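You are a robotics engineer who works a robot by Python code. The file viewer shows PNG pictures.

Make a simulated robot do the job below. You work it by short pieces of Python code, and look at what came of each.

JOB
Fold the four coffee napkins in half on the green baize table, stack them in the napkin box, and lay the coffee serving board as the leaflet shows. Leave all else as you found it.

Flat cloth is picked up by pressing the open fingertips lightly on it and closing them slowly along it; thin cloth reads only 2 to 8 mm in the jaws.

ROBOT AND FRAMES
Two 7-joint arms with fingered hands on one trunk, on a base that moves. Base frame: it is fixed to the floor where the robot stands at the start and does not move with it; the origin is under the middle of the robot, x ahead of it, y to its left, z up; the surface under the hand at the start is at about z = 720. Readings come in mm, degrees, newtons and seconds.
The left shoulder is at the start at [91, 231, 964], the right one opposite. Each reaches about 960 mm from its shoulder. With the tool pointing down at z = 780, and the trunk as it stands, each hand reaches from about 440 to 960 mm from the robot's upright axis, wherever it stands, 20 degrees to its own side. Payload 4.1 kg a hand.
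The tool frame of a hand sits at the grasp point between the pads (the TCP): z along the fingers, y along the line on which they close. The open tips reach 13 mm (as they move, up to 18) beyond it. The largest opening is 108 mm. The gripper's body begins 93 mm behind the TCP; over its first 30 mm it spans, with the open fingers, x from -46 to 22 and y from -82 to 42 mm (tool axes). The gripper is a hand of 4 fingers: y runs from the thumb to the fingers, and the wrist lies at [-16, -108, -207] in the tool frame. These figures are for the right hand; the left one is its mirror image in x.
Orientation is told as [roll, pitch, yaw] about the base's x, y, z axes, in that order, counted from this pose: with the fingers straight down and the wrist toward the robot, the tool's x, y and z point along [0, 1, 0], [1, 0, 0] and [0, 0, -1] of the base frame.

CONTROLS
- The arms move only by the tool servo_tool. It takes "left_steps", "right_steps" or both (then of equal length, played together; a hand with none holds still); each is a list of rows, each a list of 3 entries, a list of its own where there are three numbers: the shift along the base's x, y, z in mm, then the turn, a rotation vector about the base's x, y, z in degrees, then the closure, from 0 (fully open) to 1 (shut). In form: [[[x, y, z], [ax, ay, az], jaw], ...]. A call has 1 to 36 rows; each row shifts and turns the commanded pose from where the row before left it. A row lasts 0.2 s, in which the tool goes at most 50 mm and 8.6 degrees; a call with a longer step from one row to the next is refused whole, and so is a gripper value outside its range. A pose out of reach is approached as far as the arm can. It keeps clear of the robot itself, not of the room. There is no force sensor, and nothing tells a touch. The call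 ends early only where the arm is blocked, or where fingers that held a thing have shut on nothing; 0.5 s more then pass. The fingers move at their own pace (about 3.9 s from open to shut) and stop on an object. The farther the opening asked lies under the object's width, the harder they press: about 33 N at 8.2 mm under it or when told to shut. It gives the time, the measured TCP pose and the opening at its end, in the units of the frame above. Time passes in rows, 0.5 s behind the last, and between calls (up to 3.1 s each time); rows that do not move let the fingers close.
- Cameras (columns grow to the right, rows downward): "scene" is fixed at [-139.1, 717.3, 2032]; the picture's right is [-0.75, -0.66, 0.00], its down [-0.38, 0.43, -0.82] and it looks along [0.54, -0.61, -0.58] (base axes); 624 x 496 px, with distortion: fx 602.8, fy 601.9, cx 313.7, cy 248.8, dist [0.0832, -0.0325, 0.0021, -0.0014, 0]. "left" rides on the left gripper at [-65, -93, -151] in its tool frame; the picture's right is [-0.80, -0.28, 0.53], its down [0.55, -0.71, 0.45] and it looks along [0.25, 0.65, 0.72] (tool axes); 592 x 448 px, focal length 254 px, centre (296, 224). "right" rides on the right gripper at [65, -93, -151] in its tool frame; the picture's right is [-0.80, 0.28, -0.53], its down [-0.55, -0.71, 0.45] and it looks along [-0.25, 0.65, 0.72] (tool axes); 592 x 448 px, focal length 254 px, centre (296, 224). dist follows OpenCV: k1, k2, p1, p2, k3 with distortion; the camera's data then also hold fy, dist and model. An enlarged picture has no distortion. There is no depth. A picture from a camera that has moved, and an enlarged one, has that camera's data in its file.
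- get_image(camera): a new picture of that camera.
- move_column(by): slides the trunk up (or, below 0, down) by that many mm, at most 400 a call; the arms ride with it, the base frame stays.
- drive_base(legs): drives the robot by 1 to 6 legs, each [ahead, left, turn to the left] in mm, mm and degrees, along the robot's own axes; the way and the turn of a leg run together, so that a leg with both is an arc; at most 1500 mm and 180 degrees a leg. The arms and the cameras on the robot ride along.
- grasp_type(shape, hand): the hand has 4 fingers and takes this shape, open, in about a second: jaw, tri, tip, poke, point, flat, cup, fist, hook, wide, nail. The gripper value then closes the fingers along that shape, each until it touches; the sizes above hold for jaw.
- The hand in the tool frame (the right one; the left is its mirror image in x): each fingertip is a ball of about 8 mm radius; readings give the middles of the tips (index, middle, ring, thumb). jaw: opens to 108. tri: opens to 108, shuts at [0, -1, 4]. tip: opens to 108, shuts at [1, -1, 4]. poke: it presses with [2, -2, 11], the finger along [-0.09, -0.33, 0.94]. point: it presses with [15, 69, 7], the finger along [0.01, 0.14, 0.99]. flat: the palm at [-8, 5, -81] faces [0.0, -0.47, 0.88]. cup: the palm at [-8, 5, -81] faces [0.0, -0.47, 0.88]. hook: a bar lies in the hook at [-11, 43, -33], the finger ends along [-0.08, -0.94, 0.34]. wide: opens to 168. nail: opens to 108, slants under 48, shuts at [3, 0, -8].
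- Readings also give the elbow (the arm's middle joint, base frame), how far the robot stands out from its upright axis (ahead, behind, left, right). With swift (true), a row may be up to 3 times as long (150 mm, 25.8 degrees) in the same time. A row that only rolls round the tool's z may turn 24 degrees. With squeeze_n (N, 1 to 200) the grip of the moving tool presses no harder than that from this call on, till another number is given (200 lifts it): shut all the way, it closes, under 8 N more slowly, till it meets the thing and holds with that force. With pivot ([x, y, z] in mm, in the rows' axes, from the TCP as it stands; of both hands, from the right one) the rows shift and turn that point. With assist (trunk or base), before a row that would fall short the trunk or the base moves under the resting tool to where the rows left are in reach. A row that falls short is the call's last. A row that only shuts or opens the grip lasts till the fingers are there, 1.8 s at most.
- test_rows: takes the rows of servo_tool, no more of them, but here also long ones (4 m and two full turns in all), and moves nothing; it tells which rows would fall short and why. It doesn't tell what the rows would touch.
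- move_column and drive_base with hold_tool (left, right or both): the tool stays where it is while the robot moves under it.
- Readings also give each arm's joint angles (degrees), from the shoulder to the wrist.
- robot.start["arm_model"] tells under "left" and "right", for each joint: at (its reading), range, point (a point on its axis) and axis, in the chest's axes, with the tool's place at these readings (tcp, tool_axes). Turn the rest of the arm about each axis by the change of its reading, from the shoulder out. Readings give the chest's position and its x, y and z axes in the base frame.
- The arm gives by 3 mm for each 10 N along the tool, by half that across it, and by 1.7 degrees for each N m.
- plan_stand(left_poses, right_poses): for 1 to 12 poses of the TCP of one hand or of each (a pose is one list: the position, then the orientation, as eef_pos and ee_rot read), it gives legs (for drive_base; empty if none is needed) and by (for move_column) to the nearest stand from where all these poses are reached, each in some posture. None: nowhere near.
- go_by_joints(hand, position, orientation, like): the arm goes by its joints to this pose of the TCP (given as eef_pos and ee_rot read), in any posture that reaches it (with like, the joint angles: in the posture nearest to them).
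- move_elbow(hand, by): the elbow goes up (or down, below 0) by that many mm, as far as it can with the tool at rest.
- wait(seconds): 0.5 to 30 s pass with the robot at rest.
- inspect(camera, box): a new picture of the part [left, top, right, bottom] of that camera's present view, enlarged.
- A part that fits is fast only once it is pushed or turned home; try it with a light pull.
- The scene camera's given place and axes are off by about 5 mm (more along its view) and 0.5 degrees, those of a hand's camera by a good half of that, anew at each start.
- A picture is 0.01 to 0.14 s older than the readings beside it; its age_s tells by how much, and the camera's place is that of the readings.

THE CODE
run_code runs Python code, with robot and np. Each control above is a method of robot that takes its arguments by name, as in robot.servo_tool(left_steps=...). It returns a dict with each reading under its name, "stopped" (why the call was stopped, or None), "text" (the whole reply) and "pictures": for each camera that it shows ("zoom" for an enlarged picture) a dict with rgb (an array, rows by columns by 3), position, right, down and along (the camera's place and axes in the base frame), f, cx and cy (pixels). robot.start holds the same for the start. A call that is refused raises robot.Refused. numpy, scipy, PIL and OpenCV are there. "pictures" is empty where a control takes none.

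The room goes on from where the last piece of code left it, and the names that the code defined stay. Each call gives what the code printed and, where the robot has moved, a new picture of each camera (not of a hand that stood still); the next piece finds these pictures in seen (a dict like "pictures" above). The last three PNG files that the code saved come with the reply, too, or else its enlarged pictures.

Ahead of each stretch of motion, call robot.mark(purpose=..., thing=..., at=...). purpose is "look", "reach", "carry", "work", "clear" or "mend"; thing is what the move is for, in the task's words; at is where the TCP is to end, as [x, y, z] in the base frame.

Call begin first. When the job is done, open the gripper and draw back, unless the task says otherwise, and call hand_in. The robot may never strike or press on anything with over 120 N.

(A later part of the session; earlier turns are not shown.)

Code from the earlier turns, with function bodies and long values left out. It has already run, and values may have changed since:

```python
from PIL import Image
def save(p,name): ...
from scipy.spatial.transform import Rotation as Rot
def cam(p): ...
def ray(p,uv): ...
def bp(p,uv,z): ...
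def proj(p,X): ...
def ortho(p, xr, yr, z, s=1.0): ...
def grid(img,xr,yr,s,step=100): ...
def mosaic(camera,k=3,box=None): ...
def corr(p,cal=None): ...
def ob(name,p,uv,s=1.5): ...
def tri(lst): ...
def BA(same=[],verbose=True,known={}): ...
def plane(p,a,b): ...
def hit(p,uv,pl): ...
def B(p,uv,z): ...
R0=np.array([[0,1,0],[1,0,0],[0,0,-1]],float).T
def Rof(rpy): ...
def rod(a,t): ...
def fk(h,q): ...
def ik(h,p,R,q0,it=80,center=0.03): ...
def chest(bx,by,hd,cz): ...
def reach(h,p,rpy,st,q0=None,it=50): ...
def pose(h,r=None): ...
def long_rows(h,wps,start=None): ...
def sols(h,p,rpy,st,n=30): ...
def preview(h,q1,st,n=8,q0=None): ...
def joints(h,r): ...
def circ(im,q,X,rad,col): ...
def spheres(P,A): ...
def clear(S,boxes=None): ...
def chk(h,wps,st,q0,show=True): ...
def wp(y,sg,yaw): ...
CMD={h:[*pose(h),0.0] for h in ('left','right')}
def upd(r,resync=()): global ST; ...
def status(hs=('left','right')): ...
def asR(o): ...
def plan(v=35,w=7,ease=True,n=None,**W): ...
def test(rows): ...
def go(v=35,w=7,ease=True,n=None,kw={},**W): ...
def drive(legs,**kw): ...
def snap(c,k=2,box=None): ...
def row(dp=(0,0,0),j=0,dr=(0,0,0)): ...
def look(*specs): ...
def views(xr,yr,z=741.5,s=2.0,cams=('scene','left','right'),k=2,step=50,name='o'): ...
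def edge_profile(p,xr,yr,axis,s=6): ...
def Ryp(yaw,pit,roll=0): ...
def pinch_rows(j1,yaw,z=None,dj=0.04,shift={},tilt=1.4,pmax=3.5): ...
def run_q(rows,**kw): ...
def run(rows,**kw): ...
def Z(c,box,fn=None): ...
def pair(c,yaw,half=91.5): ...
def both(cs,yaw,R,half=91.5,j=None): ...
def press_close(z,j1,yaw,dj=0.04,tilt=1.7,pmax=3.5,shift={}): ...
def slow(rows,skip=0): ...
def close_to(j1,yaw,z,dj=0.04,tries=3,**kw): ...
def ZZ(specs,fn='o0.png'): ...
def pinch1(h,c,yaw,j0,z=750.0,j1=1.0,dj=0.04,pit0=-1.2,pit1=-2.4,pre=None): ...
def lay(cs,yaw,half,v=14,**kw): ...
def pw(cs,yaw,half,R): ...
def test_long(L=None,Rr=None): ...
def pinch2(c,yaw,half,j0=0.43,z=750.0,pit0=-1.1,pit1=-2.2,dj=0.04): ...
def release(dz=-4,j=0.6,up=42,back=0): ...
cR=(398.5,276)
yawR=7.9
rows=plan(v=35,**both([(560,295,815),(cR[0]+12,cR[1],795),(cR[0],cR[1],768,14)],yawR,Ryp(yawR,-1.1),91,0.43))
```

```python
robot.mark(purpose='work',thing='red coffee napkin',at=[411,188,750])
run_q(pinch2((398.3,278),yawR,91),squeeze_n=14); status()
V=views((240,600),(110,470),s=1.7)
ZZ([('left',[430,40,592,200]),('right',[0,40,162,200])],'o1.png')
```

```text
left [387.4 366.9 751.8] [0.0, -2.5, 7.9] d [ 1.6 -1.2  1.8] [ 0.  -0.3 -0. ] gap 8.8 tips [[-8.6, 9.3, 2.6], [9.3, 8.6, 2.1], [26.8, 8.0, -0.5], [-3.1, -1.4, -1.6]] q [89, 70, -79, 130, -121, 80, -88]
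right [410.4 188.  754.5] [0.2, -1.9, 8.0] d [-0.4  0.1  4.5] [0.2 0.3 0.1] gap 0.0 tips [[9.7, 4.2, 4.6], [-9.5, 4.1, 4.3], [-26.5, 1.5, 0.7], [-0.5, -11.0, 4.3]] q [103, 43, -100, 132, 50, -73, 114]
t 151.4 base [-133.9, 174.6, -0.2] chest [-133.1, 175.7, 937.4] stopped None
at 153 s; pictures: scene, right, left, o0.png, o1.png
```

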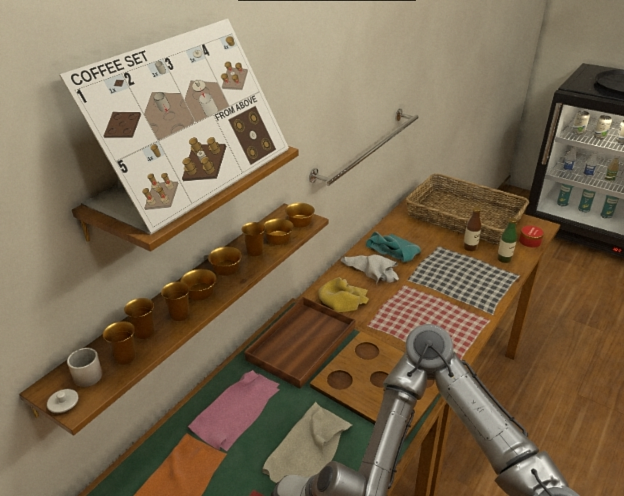

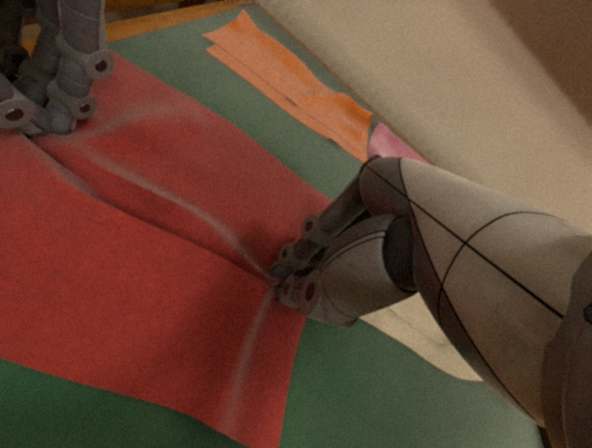

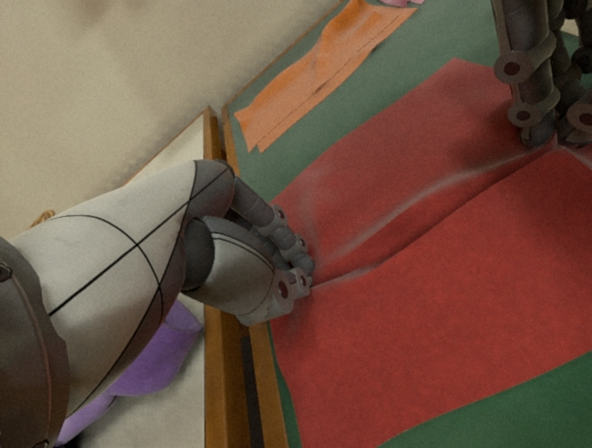

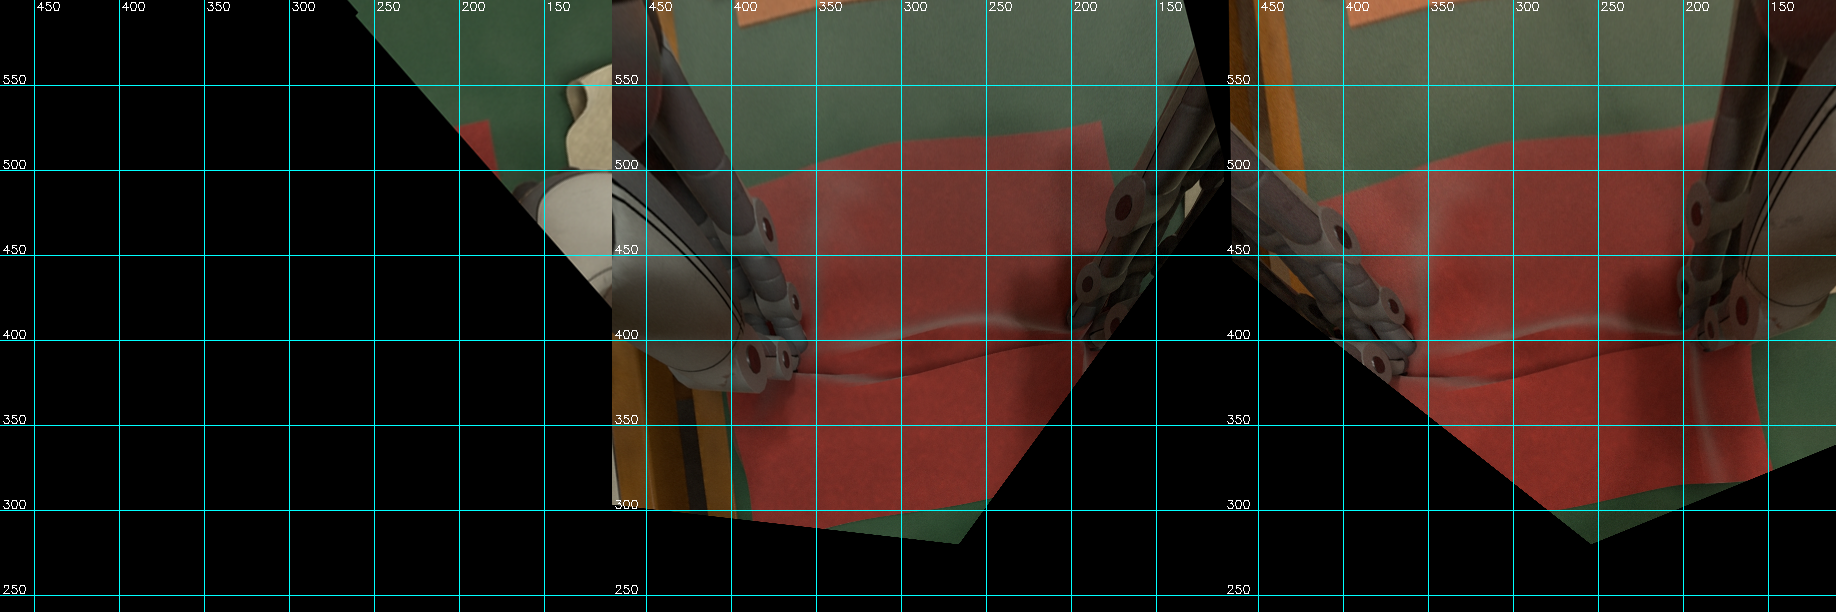

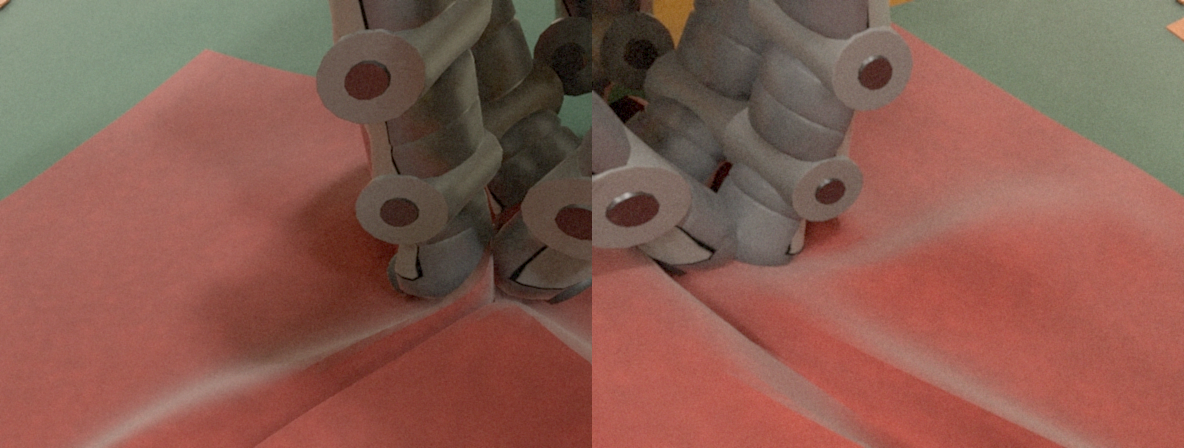

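```python
pl,pr=CMD['left'][0].copy(),CMD['right'][0].copy()
run_q(plan(v=8,left=[((pl[0],pl[1]-1,800),None)],right=[((pr[0],pr[1]+1,800),None)])); status()
V=views((240,600),(110,470),s=1.7)
ZZ([('left',[430,40,592,200]),('right',[0,40,162,200])],'o1.png')
```

```text
STOPPED stopped in row 6 (left hand): the held thing left the tool; the commanded pose is now the measured one
left [386.5 366.6 786.2] [0.1, -2.3, 7.9] d [0. 0. 0.] [0. 0. 0.] gap 0.0 tips [[-9.2, 4.9, 5.1], [10.0, 4.3, 5.0], [27.3, 4.6, -0.4], [-2.1, -5.0, 4.3]] q [92, 72, -77, 129, -116, 81, -91]
right [410.8 189.  787.4] [0.2, -1.9, 7.9] d [0. 0. 0.] [0. 0. 0.] gap 0.0 tips [[11.1, 1.6, 3.8], [-10.7, 2.9, 4.4], [-27.1, 0.8, 0.4], [1.7, -9.4, 2.5]] q [106, 45, -98, 132, 55, -74, 112]
t 154.4 base [-133.9, 174.6, -0.2] chest [-132.1, 175.9, 937.3] stopped stopped in row 6 (left hand): the held thing left the tool; the commanded pose is now the measured one
at 159 s; pictures: scene, right, left, o0.png, o1.png
```

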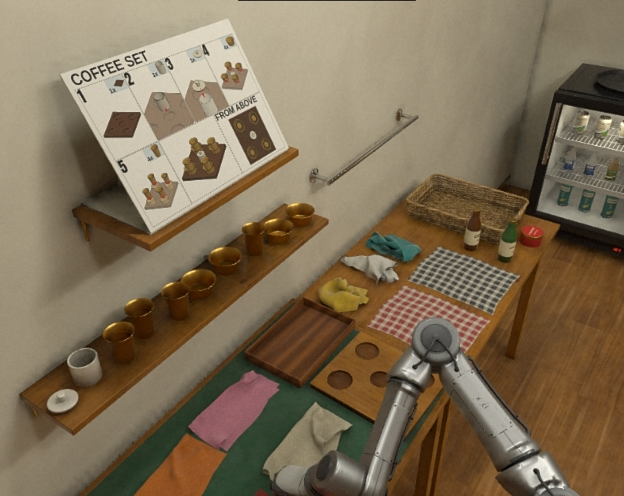

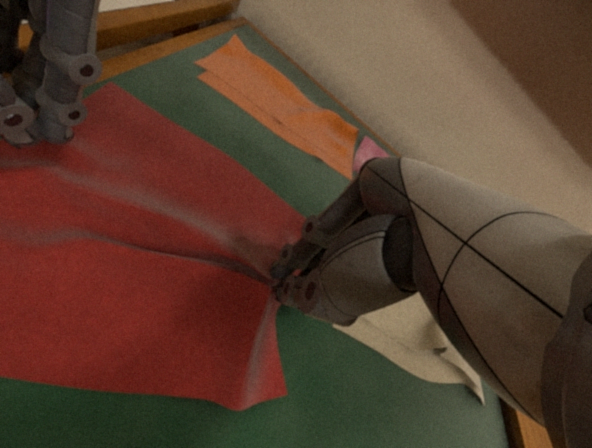

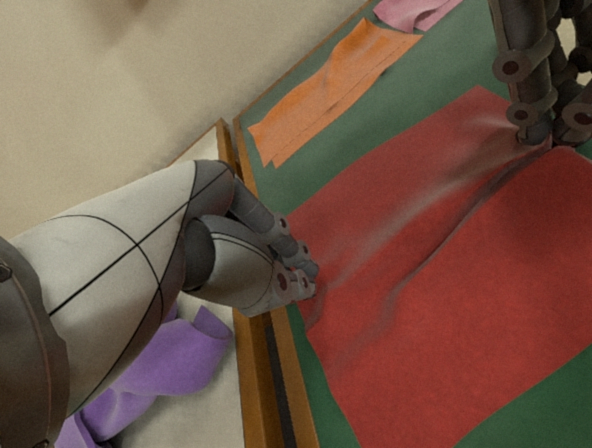

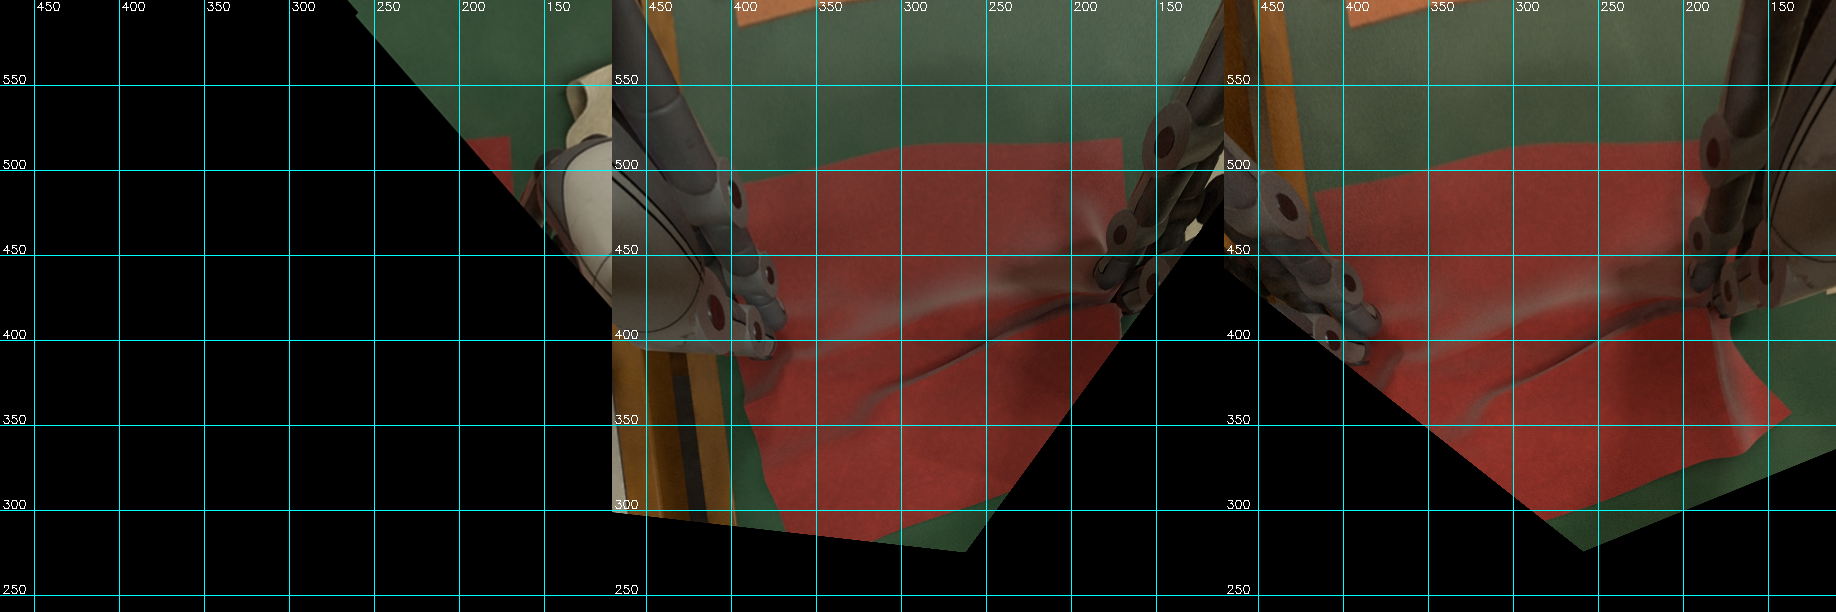

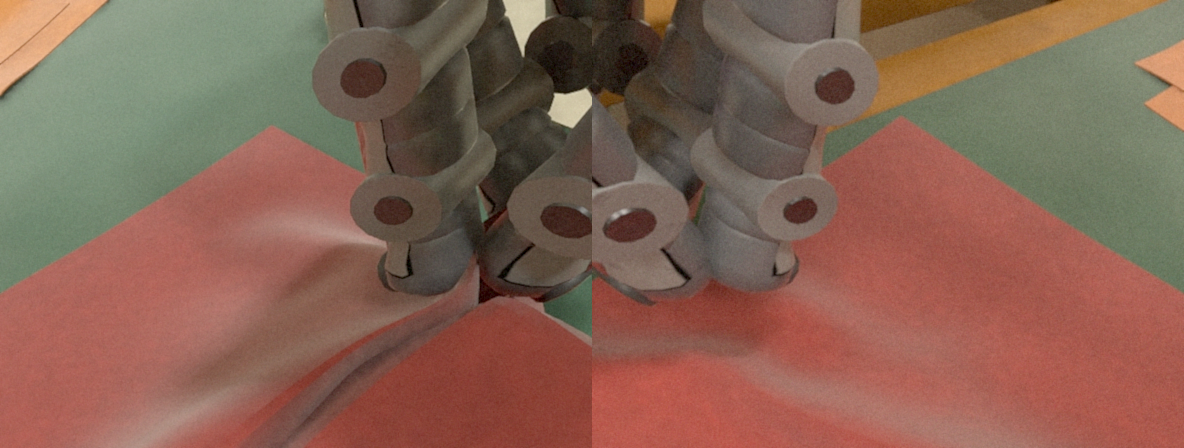

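```python
robot.mark(purpose='mend',thing='red coffee napkin',at=[411,189,752])
for h in CMD: CMD[h][2]=1.0
Rg=Ryp(yawR,-1.6)
rows=plan(ease=False,left=[((368,362,765),Rg,1.0,12),((367,362,752),Rg,1.0,6),((367,362,751.5),Ryp(yawR,-1.1),0.40)],right=[((411,189,765),Rg,1.0,12),((411,189,752),Rg,1.0,6),((411,189,751.5),Ryp(yawR,-1.1),0.40)])
run_q(rows); status()
V=views((240,600),(110,470),s=1.7)
```

```text
left [367.2 362.1 752.7] [0.0, -1.1, 7.9] d [0.2 0.1 1.2] [ 0.  0. -0.] gap 71.1 tips [[-8.0, 38.6, 3.5], [9.9, 39.7, 4.3], [27.6, 40.4, 1.3], [5.1, -48.7, 2.9]] q [89, 70, -78, 132, -119, 82, -87]
right [411.  188.7 752.8] [-0.2, -1.1, 7.9] d [-0.  -0.3  1.3] [-0.2 -0.  -0. ] gap 69.7 tips [[8.5, 38.6, 5.0], [-8.5, 38.8, 3.9], [-28.2, 40.0, 0.6], [-4.9, -46.8, 2.3]] q [102, 43, -99, 132, 51, -74, 113]
t 164.0 base [-133.9, 174.6, -0.2] chest [-132.5, 175.8, 937.2] stopped None
at 166 s; pictures: scene, right, left, o0.png
```

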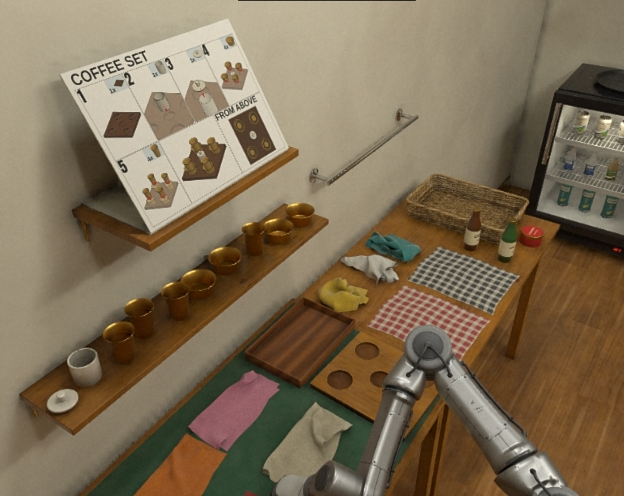

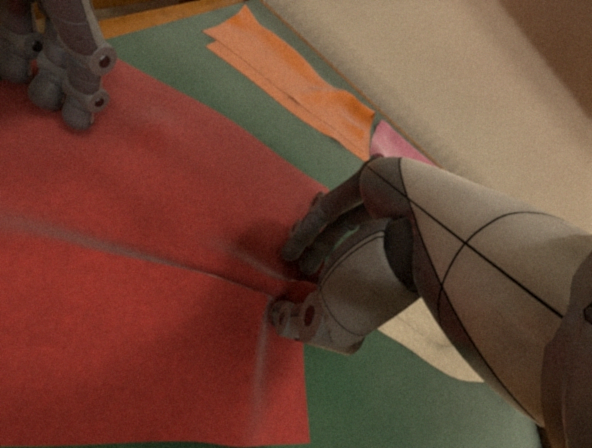

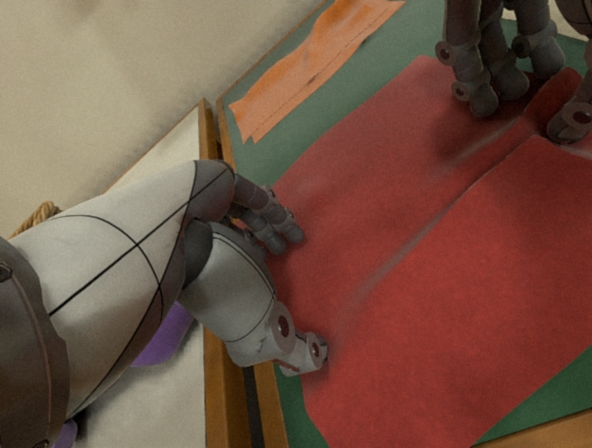

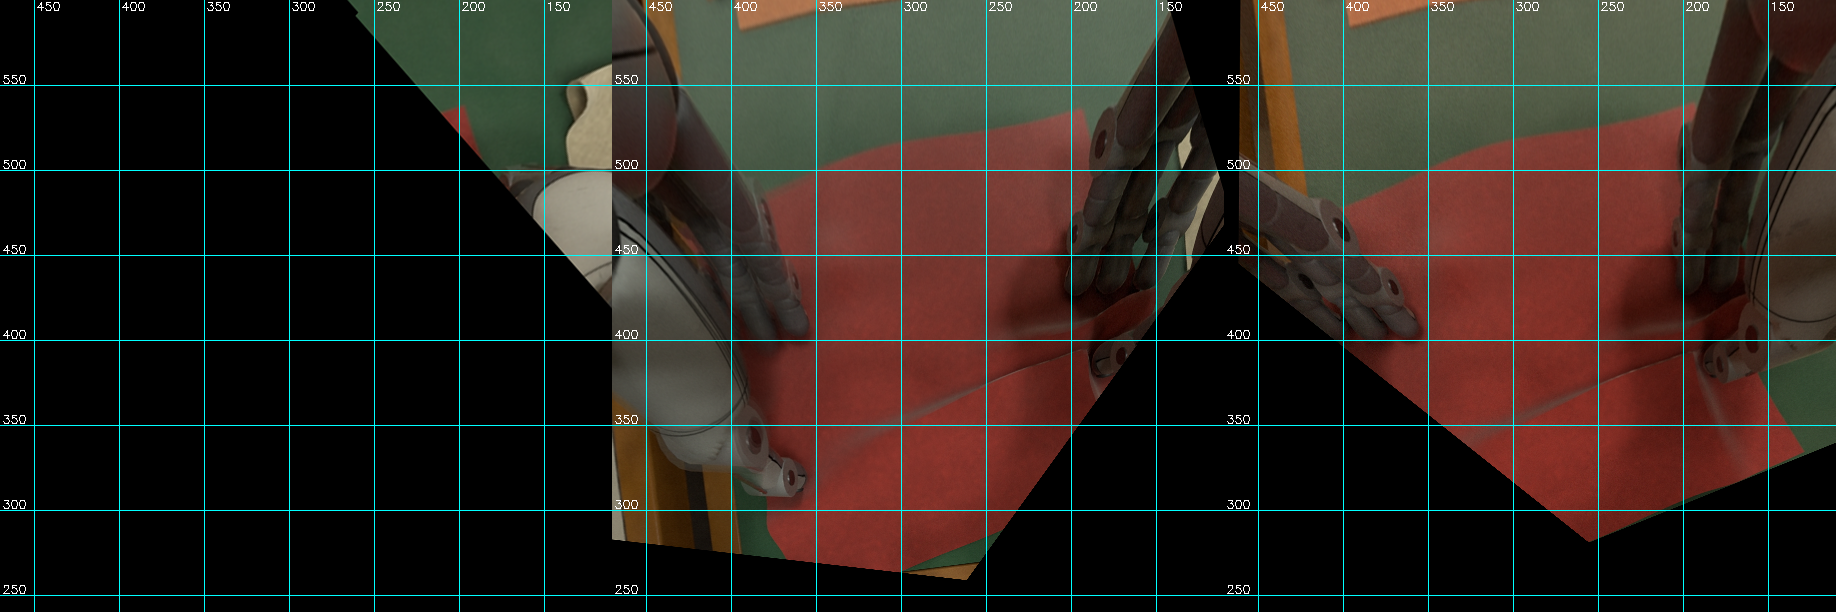

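```python
pl,pr=CMD['left'][0].copy(),CMD['right'][0].copy()
run_q(plan(ease=False,left=[(pl+[0,0,3],None,0.40,1),(pl+[6,0,28],None,0.40,10)],right=[(pr+[0,0,3],None,0.40,1),(pr+[0,0,28],None,0.40,10)])); status()
V=views((220,600),(90,470),s=1.7)
```

```text
left [373.1 362.  779.3] [0.0, -1.0, 7.9] d [ 0.1  0.  -0.2] [-0.   0.1 -0. ] gap 65.3 tips [[-8.8, 40.3, 4.4], [10.4, 39.9, 4.3], [27.1, 41.2, 0.0], [4.5, -39.7, 3.0]] q [91, 71, -77, 130, -115, 82, -90]
right [411.1 189.  779.6] [-0.1, -1.1, 7.9] d [0.1 0.  0.1] [-0.1 -0.  -0. ] gap 62.6 tips [[9.3, 40.0, 3.9], [-10.3, 40.5, 4.7], [-28.0, 40.0, -1.1], [-4.0, -40.0, 2.5]] q [105, 44, -98, 132, 55, -74, 112]
t 167.3 base [-133.9, 174.6, -0.2] chest [-132.0, 175.8, 937.1] stopped None
at 167 s; pictures: scene, right, left, o0.png
```

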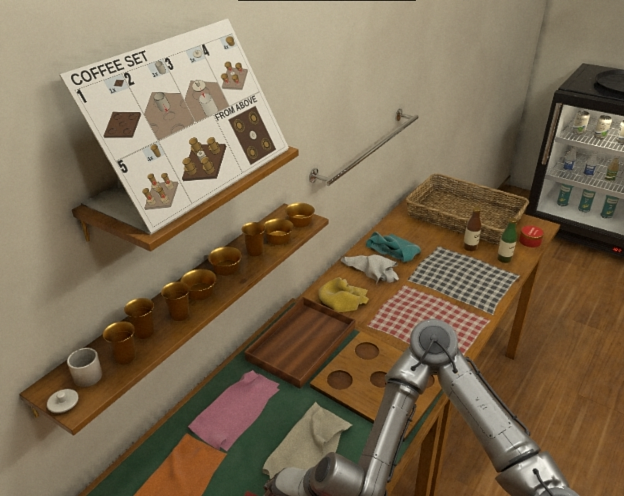

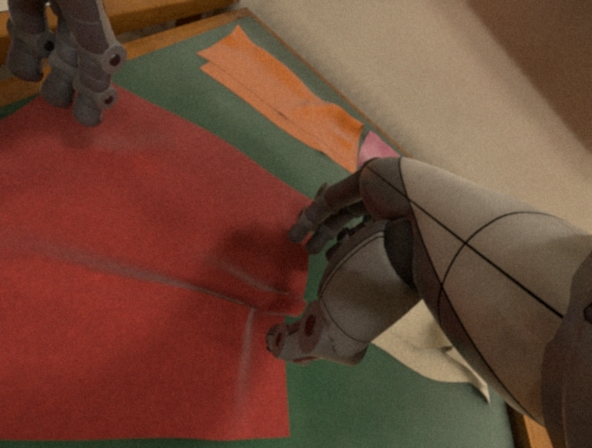

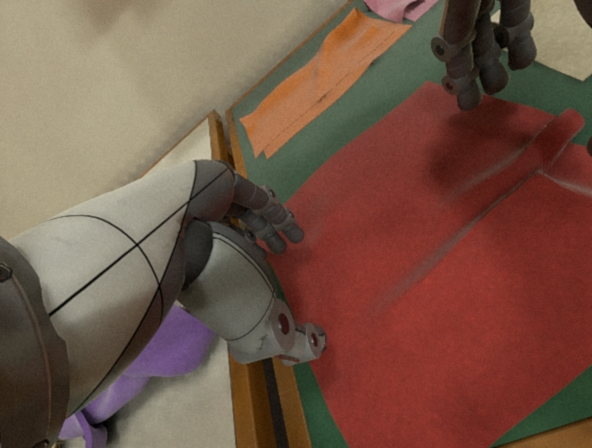

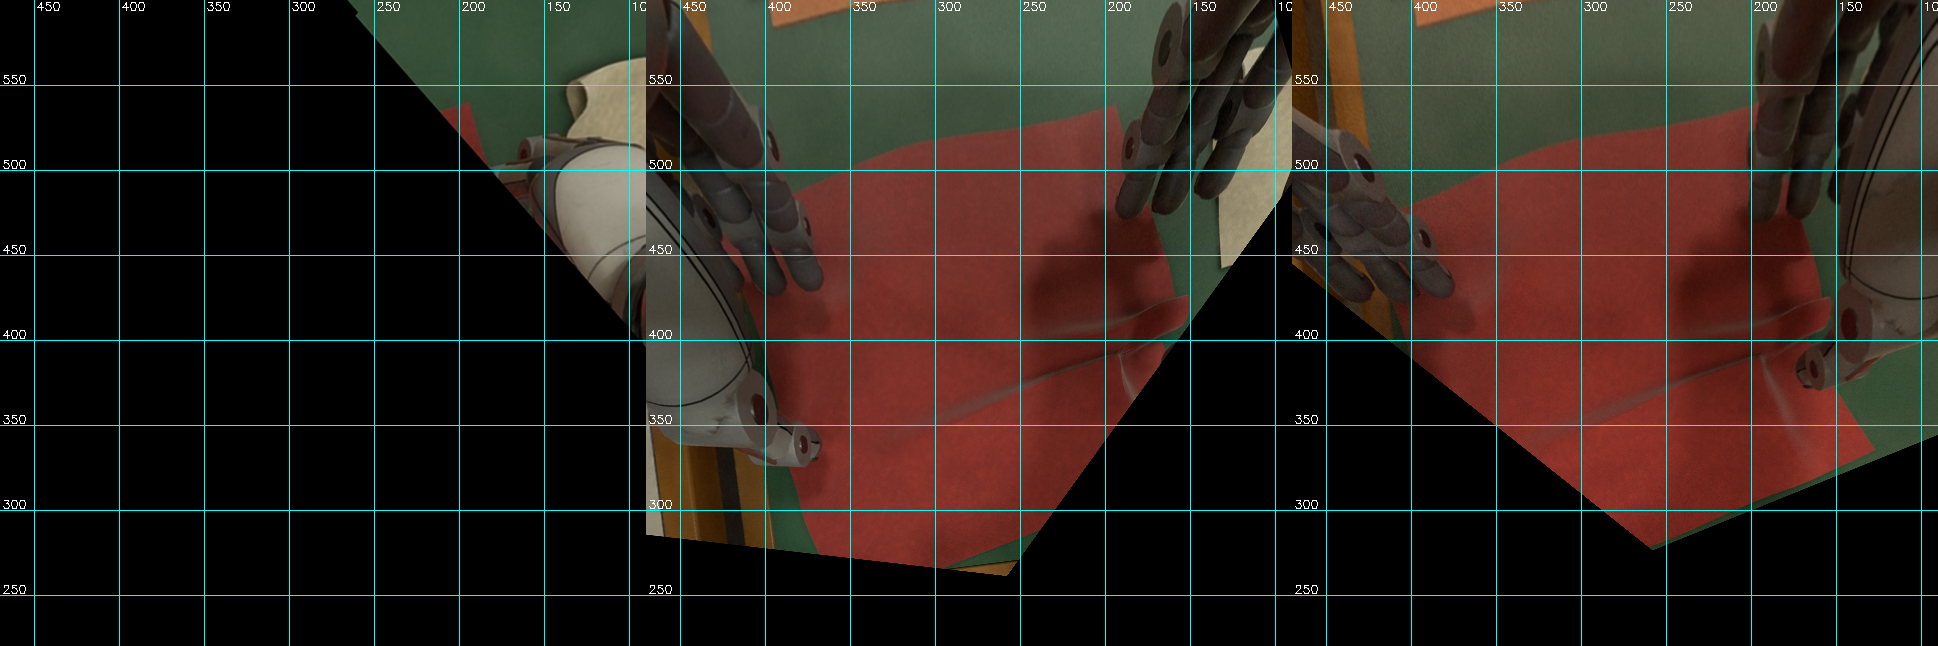

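```python
robot.mark(purpose='mend',thing='red coffee napkin',at=[542,212,751])
Rg=Ryp(12,-1.4)
rows=plan(ease=False,left=[((438,376,768),Rg,0.68,16),((440,376,751),Rg,0.68,6),((512,374,751),Ryp(8,-1.4),0.68,8),((512,374,775),None,0.68,10)],
 right=[((488,214,768),Rg,0.68,16),((490,214,751),Rg,0.68,6),((542,211,751),Ryp(8,-1.4),0.68,8),((542,211,775),None,0.68,10)])
if test(rows): run_q(rows)
status()
V=views((220,640),(90,470),s=1.6)
```

```text
20 rows: every row is in reach
left [511.9 374.4 775. ] [0.2, -1.3, 8.0] d [-0.1  0.4 -0. ] [0.2 0.1 0. ] gap 32.6 tips [[-8.8, 24.7, 4.1], [9.7, 24.8, 4.0], [28.2, 26.5, 1.0], [2.6, -24.6, 4.1]] q [89, 65, -78, 105, -115, 72, -107]
right [541.9 211.4 774.7] [-0.1, -1.1, 8.3] d [-0.1  0.4 -0.3] [-0.1  0.3  0.3] gap 33.7 tips [[8.8, 24.3, 3.6], [-9.9, 25.1, 4.4], [-28.5, 24.8, -0.3], [-1.9, -25.0, 3.7]] q [103, 38, -99, 106, 60, -62, 95]
t 171.8 base [-133.9, 174.6, -0.2] chest [-131.4, 176.1, 937.3] stopped None
at 172 s; pictures: scene, right, left, o0.png
```

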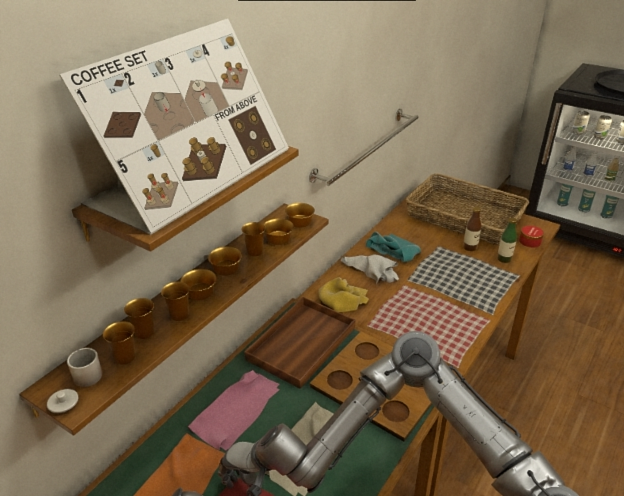

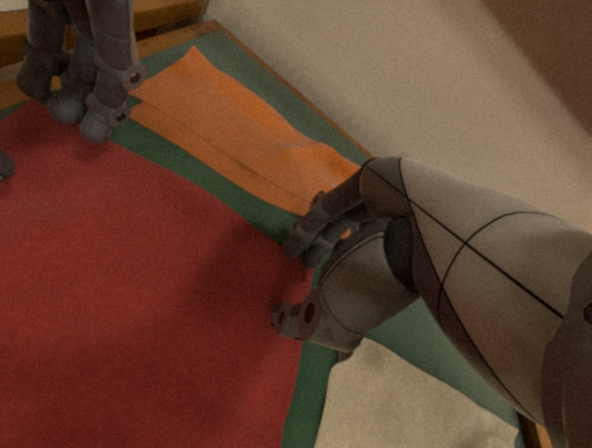

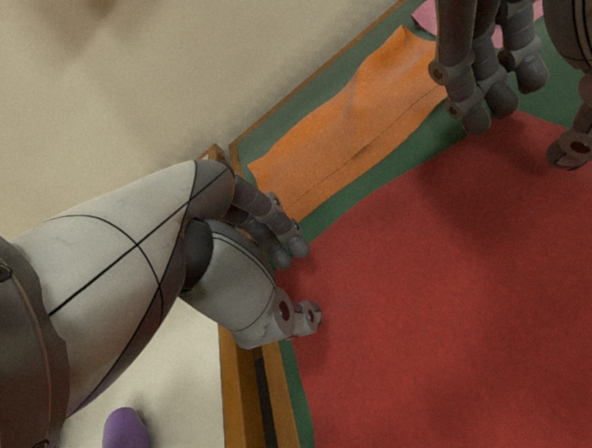

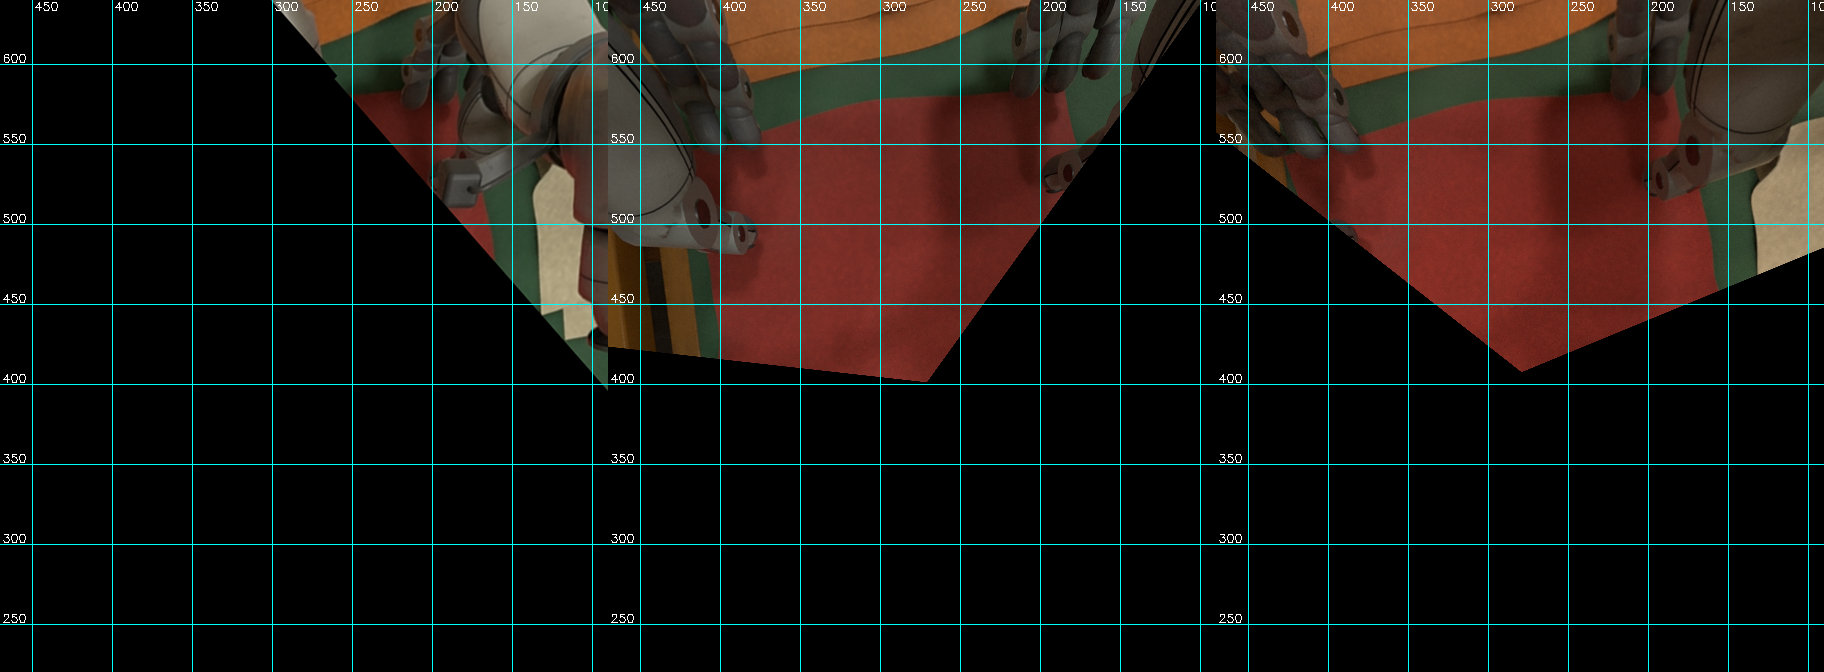

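```python
cR=(443.5,282); yawR=9.3
robot.mark(purpose='reach',thing='red coffee napkin',at=[458,192,750])
go(v=16,**both([(cR[0]+8,cR[1],780),(cR[0],cR[1],770,10)],yawR,Ryp(yawR,-1.1),91,0.40)); status()
V=views((260,640),(90,470),s=1.6)
```

```text
left [429.1 372.2 770.1] [0.0, -1.4, 9.0] d [0.3 0.4 0.1] [ 0.  -0.3 -0.3] gap 63.2 tips [[-8.8, 39.1, 4.9], [9.4, 39.2, 3.6], [28.6, 39.4, 0.8], [4.5, -39.9, 3.1]] q [89, 70, -78, 121, -117, 78, -96]
right [458.3 192.2 770.3] [-0.1, -1.4, 9.3] d [0.1 0.  0.3] [-0.  -0.3 -0. ] gap 65.3 tips [[9.0, 40.0, 3.8], [-10.0, 40.1, 4.0], [-28.1, 40.7, -0.2], [-3.8, -40.0, 2.6]] q [103, 43, -98, 124, 54, -69, 105]
t 174.0 base [-133.9, 174.6, -0.2] chest [-131.8, 175.9, 937.2] stopped None
at 174 s; pictures: scene, right, left, o0.png
```

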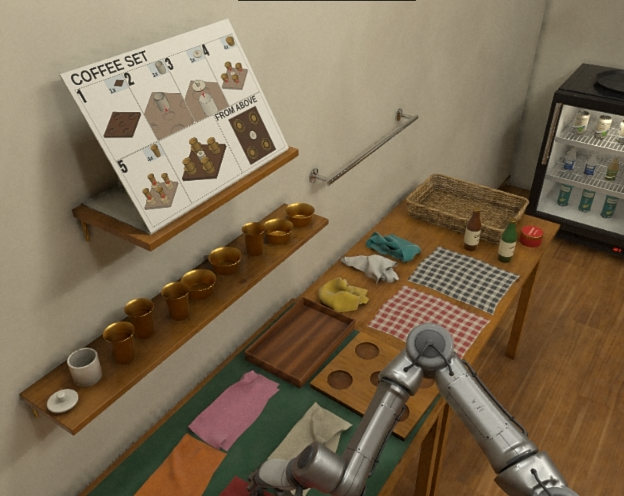

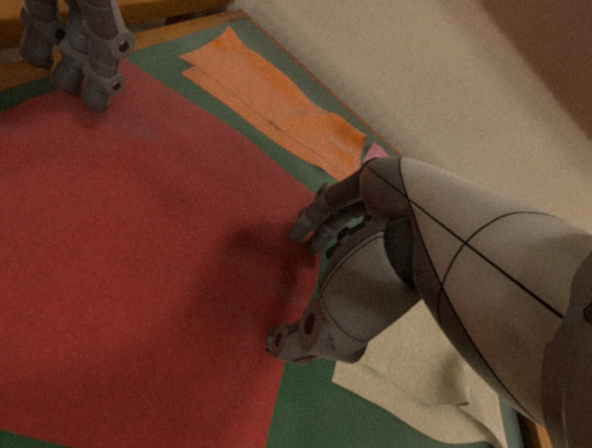

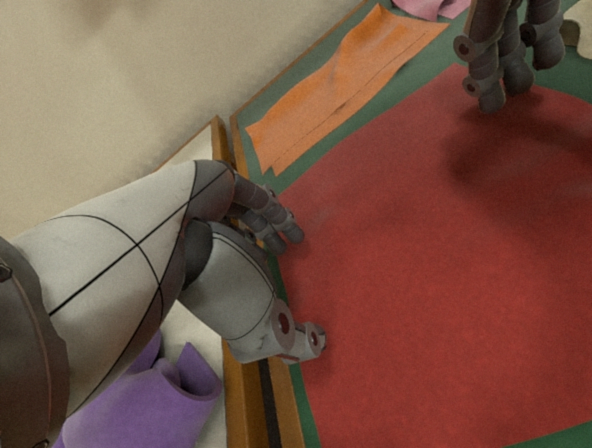

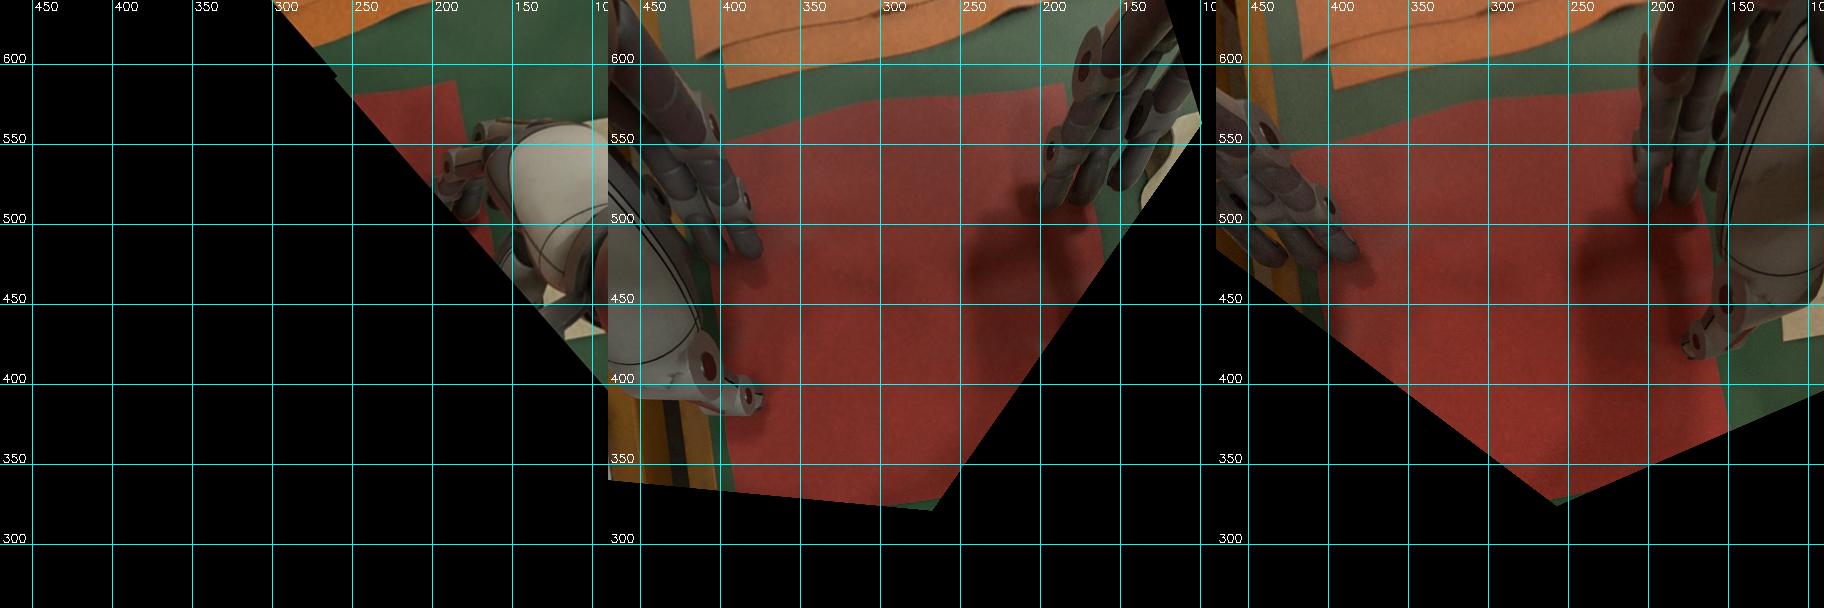

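```python
robot.mark(purpose='work',thing='red coffee napkin',at=[459,192,750])
def stage1(c,yaw,half,j0,j1,z=750.3,dj=0.033,pit=-1.2):
    out={}
    for h,p in zip(('left','right'),pair((c[0],c[1],0),yaw,half)):
        rows=plan(ease=False,**{h:[((p[0],p[1],762),Ryp(yaw,pit),j0,14),((p[0],p[1],z+1),Ryp(yaw,pit),j0,5.5)]})[h]
        n=int(round((j1-j0)/dj)); rows+=[row((0,0,-1),j0)]
        for i in range(n): rows+=[row((0,0,-0.02),j0+(j1-j0)*(i+1)/n)]*2
        out[h]=rows
    return out
run_q(stage1((444.5,282),yawR,91,0.40,0.60)); status()
V=views((260,640),(90,470),s=1.6)
ZZ([('left',[280,40,592,340]),('right',[0,40,312,340])],'o1.png')
```

```text
left [430.6 371.5 753.8] [-0.1, -1.0, 9.3] d [ 0.8 -0.3  3.7] [-0.1  0.2 -0. ] gap 44.9 tips [[-7.5, 30.7, 4.1], [9.4, 29.0, 4.2], [27.9, 29.8, 0.2], [2.4, -31.4, 3.1]] q [88, 69, -79, 121, -119, 77, -94]
right [459.8 192.8 753.5] [-0.1, -1.0, 9.3] d [0.6 0.6 3.4] [-0.1  0.2 -0. ] gap 44.5 tips [[8.9, 28.7, 4.8], [-10.0, 28.4, 4.1], [-27.8, 29.8, 0.4], [-3.0, -30.5, 2.1]] q [101, 42, -99, 123, 52, -69, 105]
t 180.9 base [-133.9, 174.6, -0.2] chest [-132.4, 175.7, 938.1] stopped None
at 181 s; pictures: scene, right, left, o0.png, o1.png
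```

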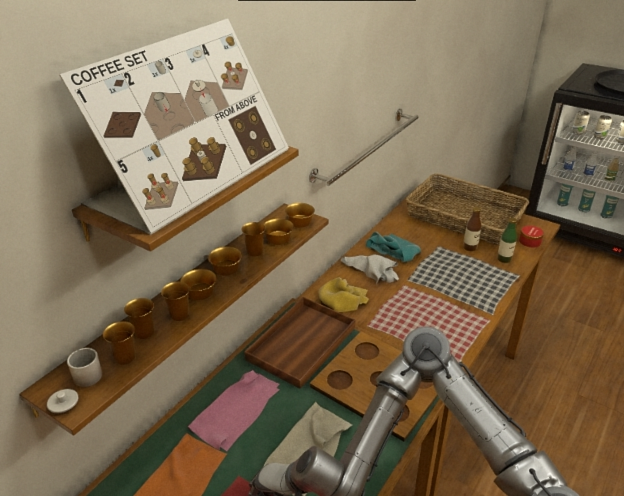

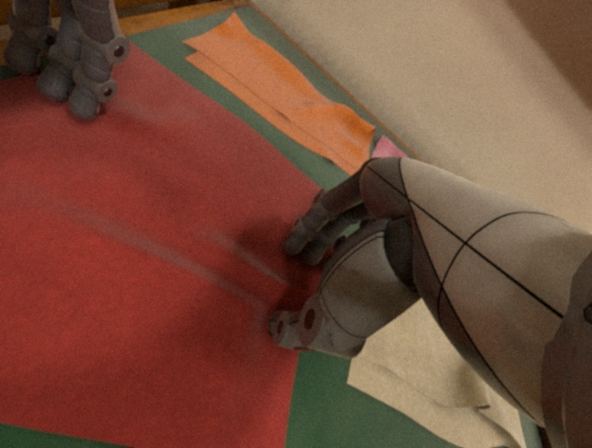

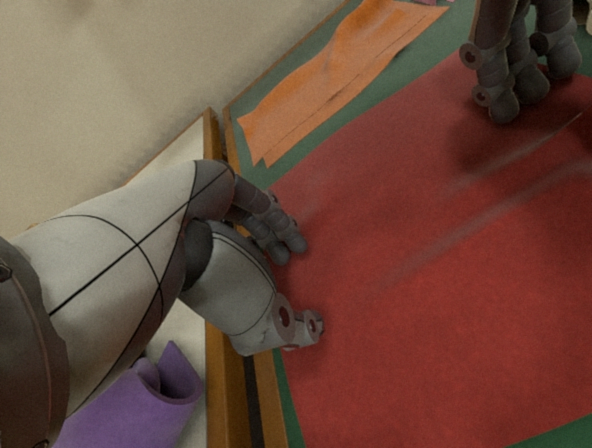

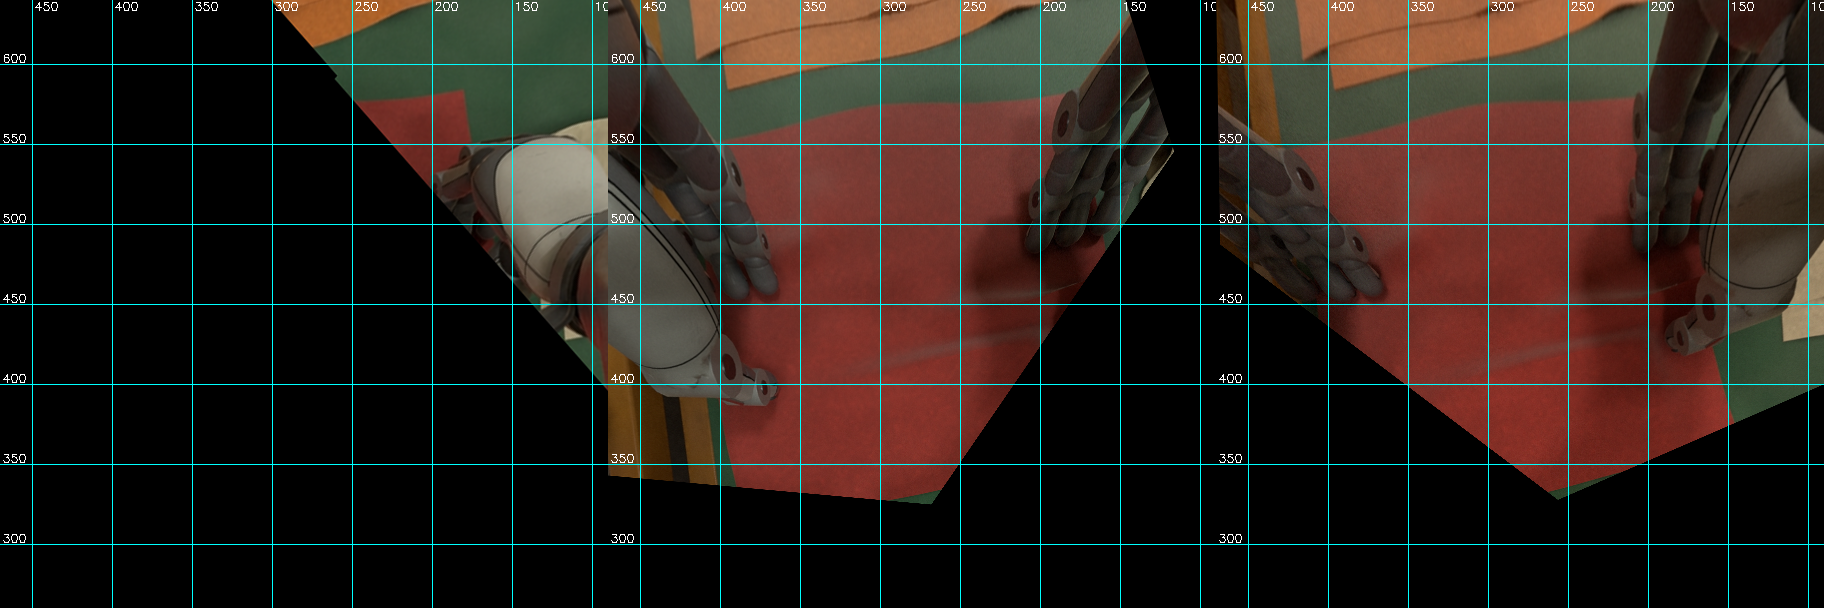

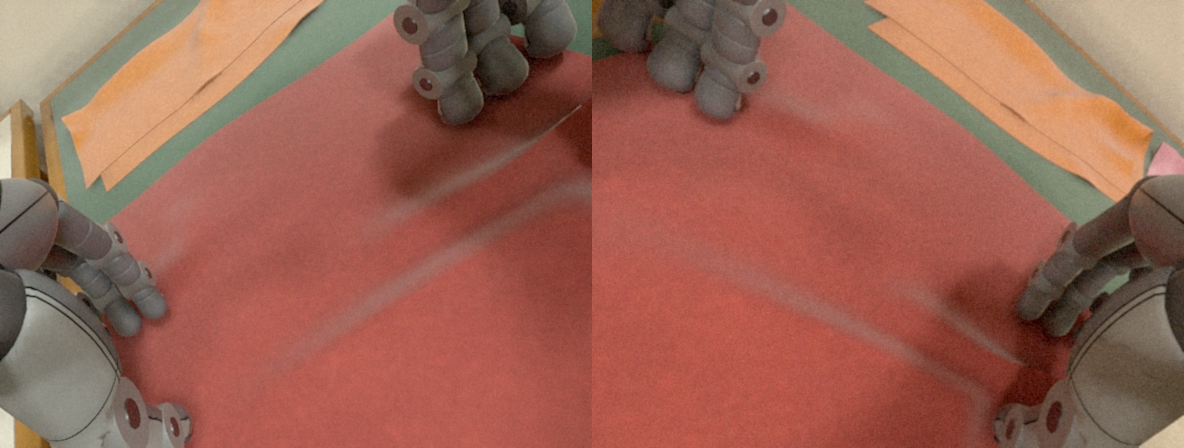

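```python
def finish(hs,pit1,j1=1.0,dj=0.035,dx=0):
    out={}
    for h in hs:
        p,R,j0=CMD[h]; n=int(np.ceil((j1-j0)/dj)); yaw=Rot.from_matrix(R@R0.T).as_euler('xyz',degrees=True)[2]
        rv=np.degrees(Rot.from_matrix(Ryp(yaw,pit1)@R.T).as_rotvec())
        out[h]=[row((dx/n,0,-0.02),j0+(j1-j0)*(i+1)/n,rv/2 if i<2 else (0,0,0)) for i in range(n)]
    return out
run_q(finish(('left','right'),-0.7)); status()
V=views((260,640),(90,470),s=1.6)
ZZ([('left',[430,40,592,200]),('right',[0,40,162,200])],'o1.png')
```

```text
left [429.7 371.4 752.4] [-0.2, -0.8, 9.3] d [-0.1 -0.4  2.6] [-0.2 -0.1 -0. ] gap 9.5 tips [[-8.4, 10.8, 2.7], [9.5, 8.7, 2.1], [27.8, 9.4, -0.5], [-1.6, -2.6, -0.3]] q [88, 69, -79, 121, -119, 77, -94]
right [459.7 192.2 752.1] [-0.1, -0.9, 9.4] d [0.5 0.  2.3] [-0.1 -0.2  0.1] gap 10.2 tips [[9.7, 10.8, 2.6], [-10.0, 11.6, 4.0], [-27.5, 10.0, 0.0], [1.6, -4.7, -0.6]] q [101, 42, -99, 123, 52, -68, 105]
t 185.3 base [-133.9, 174.6, -0.2] chest [-132.6, 175.7, 938.1] stopped None
at 185 s; pictures: scene, right, left, o0.png, o1.png
```

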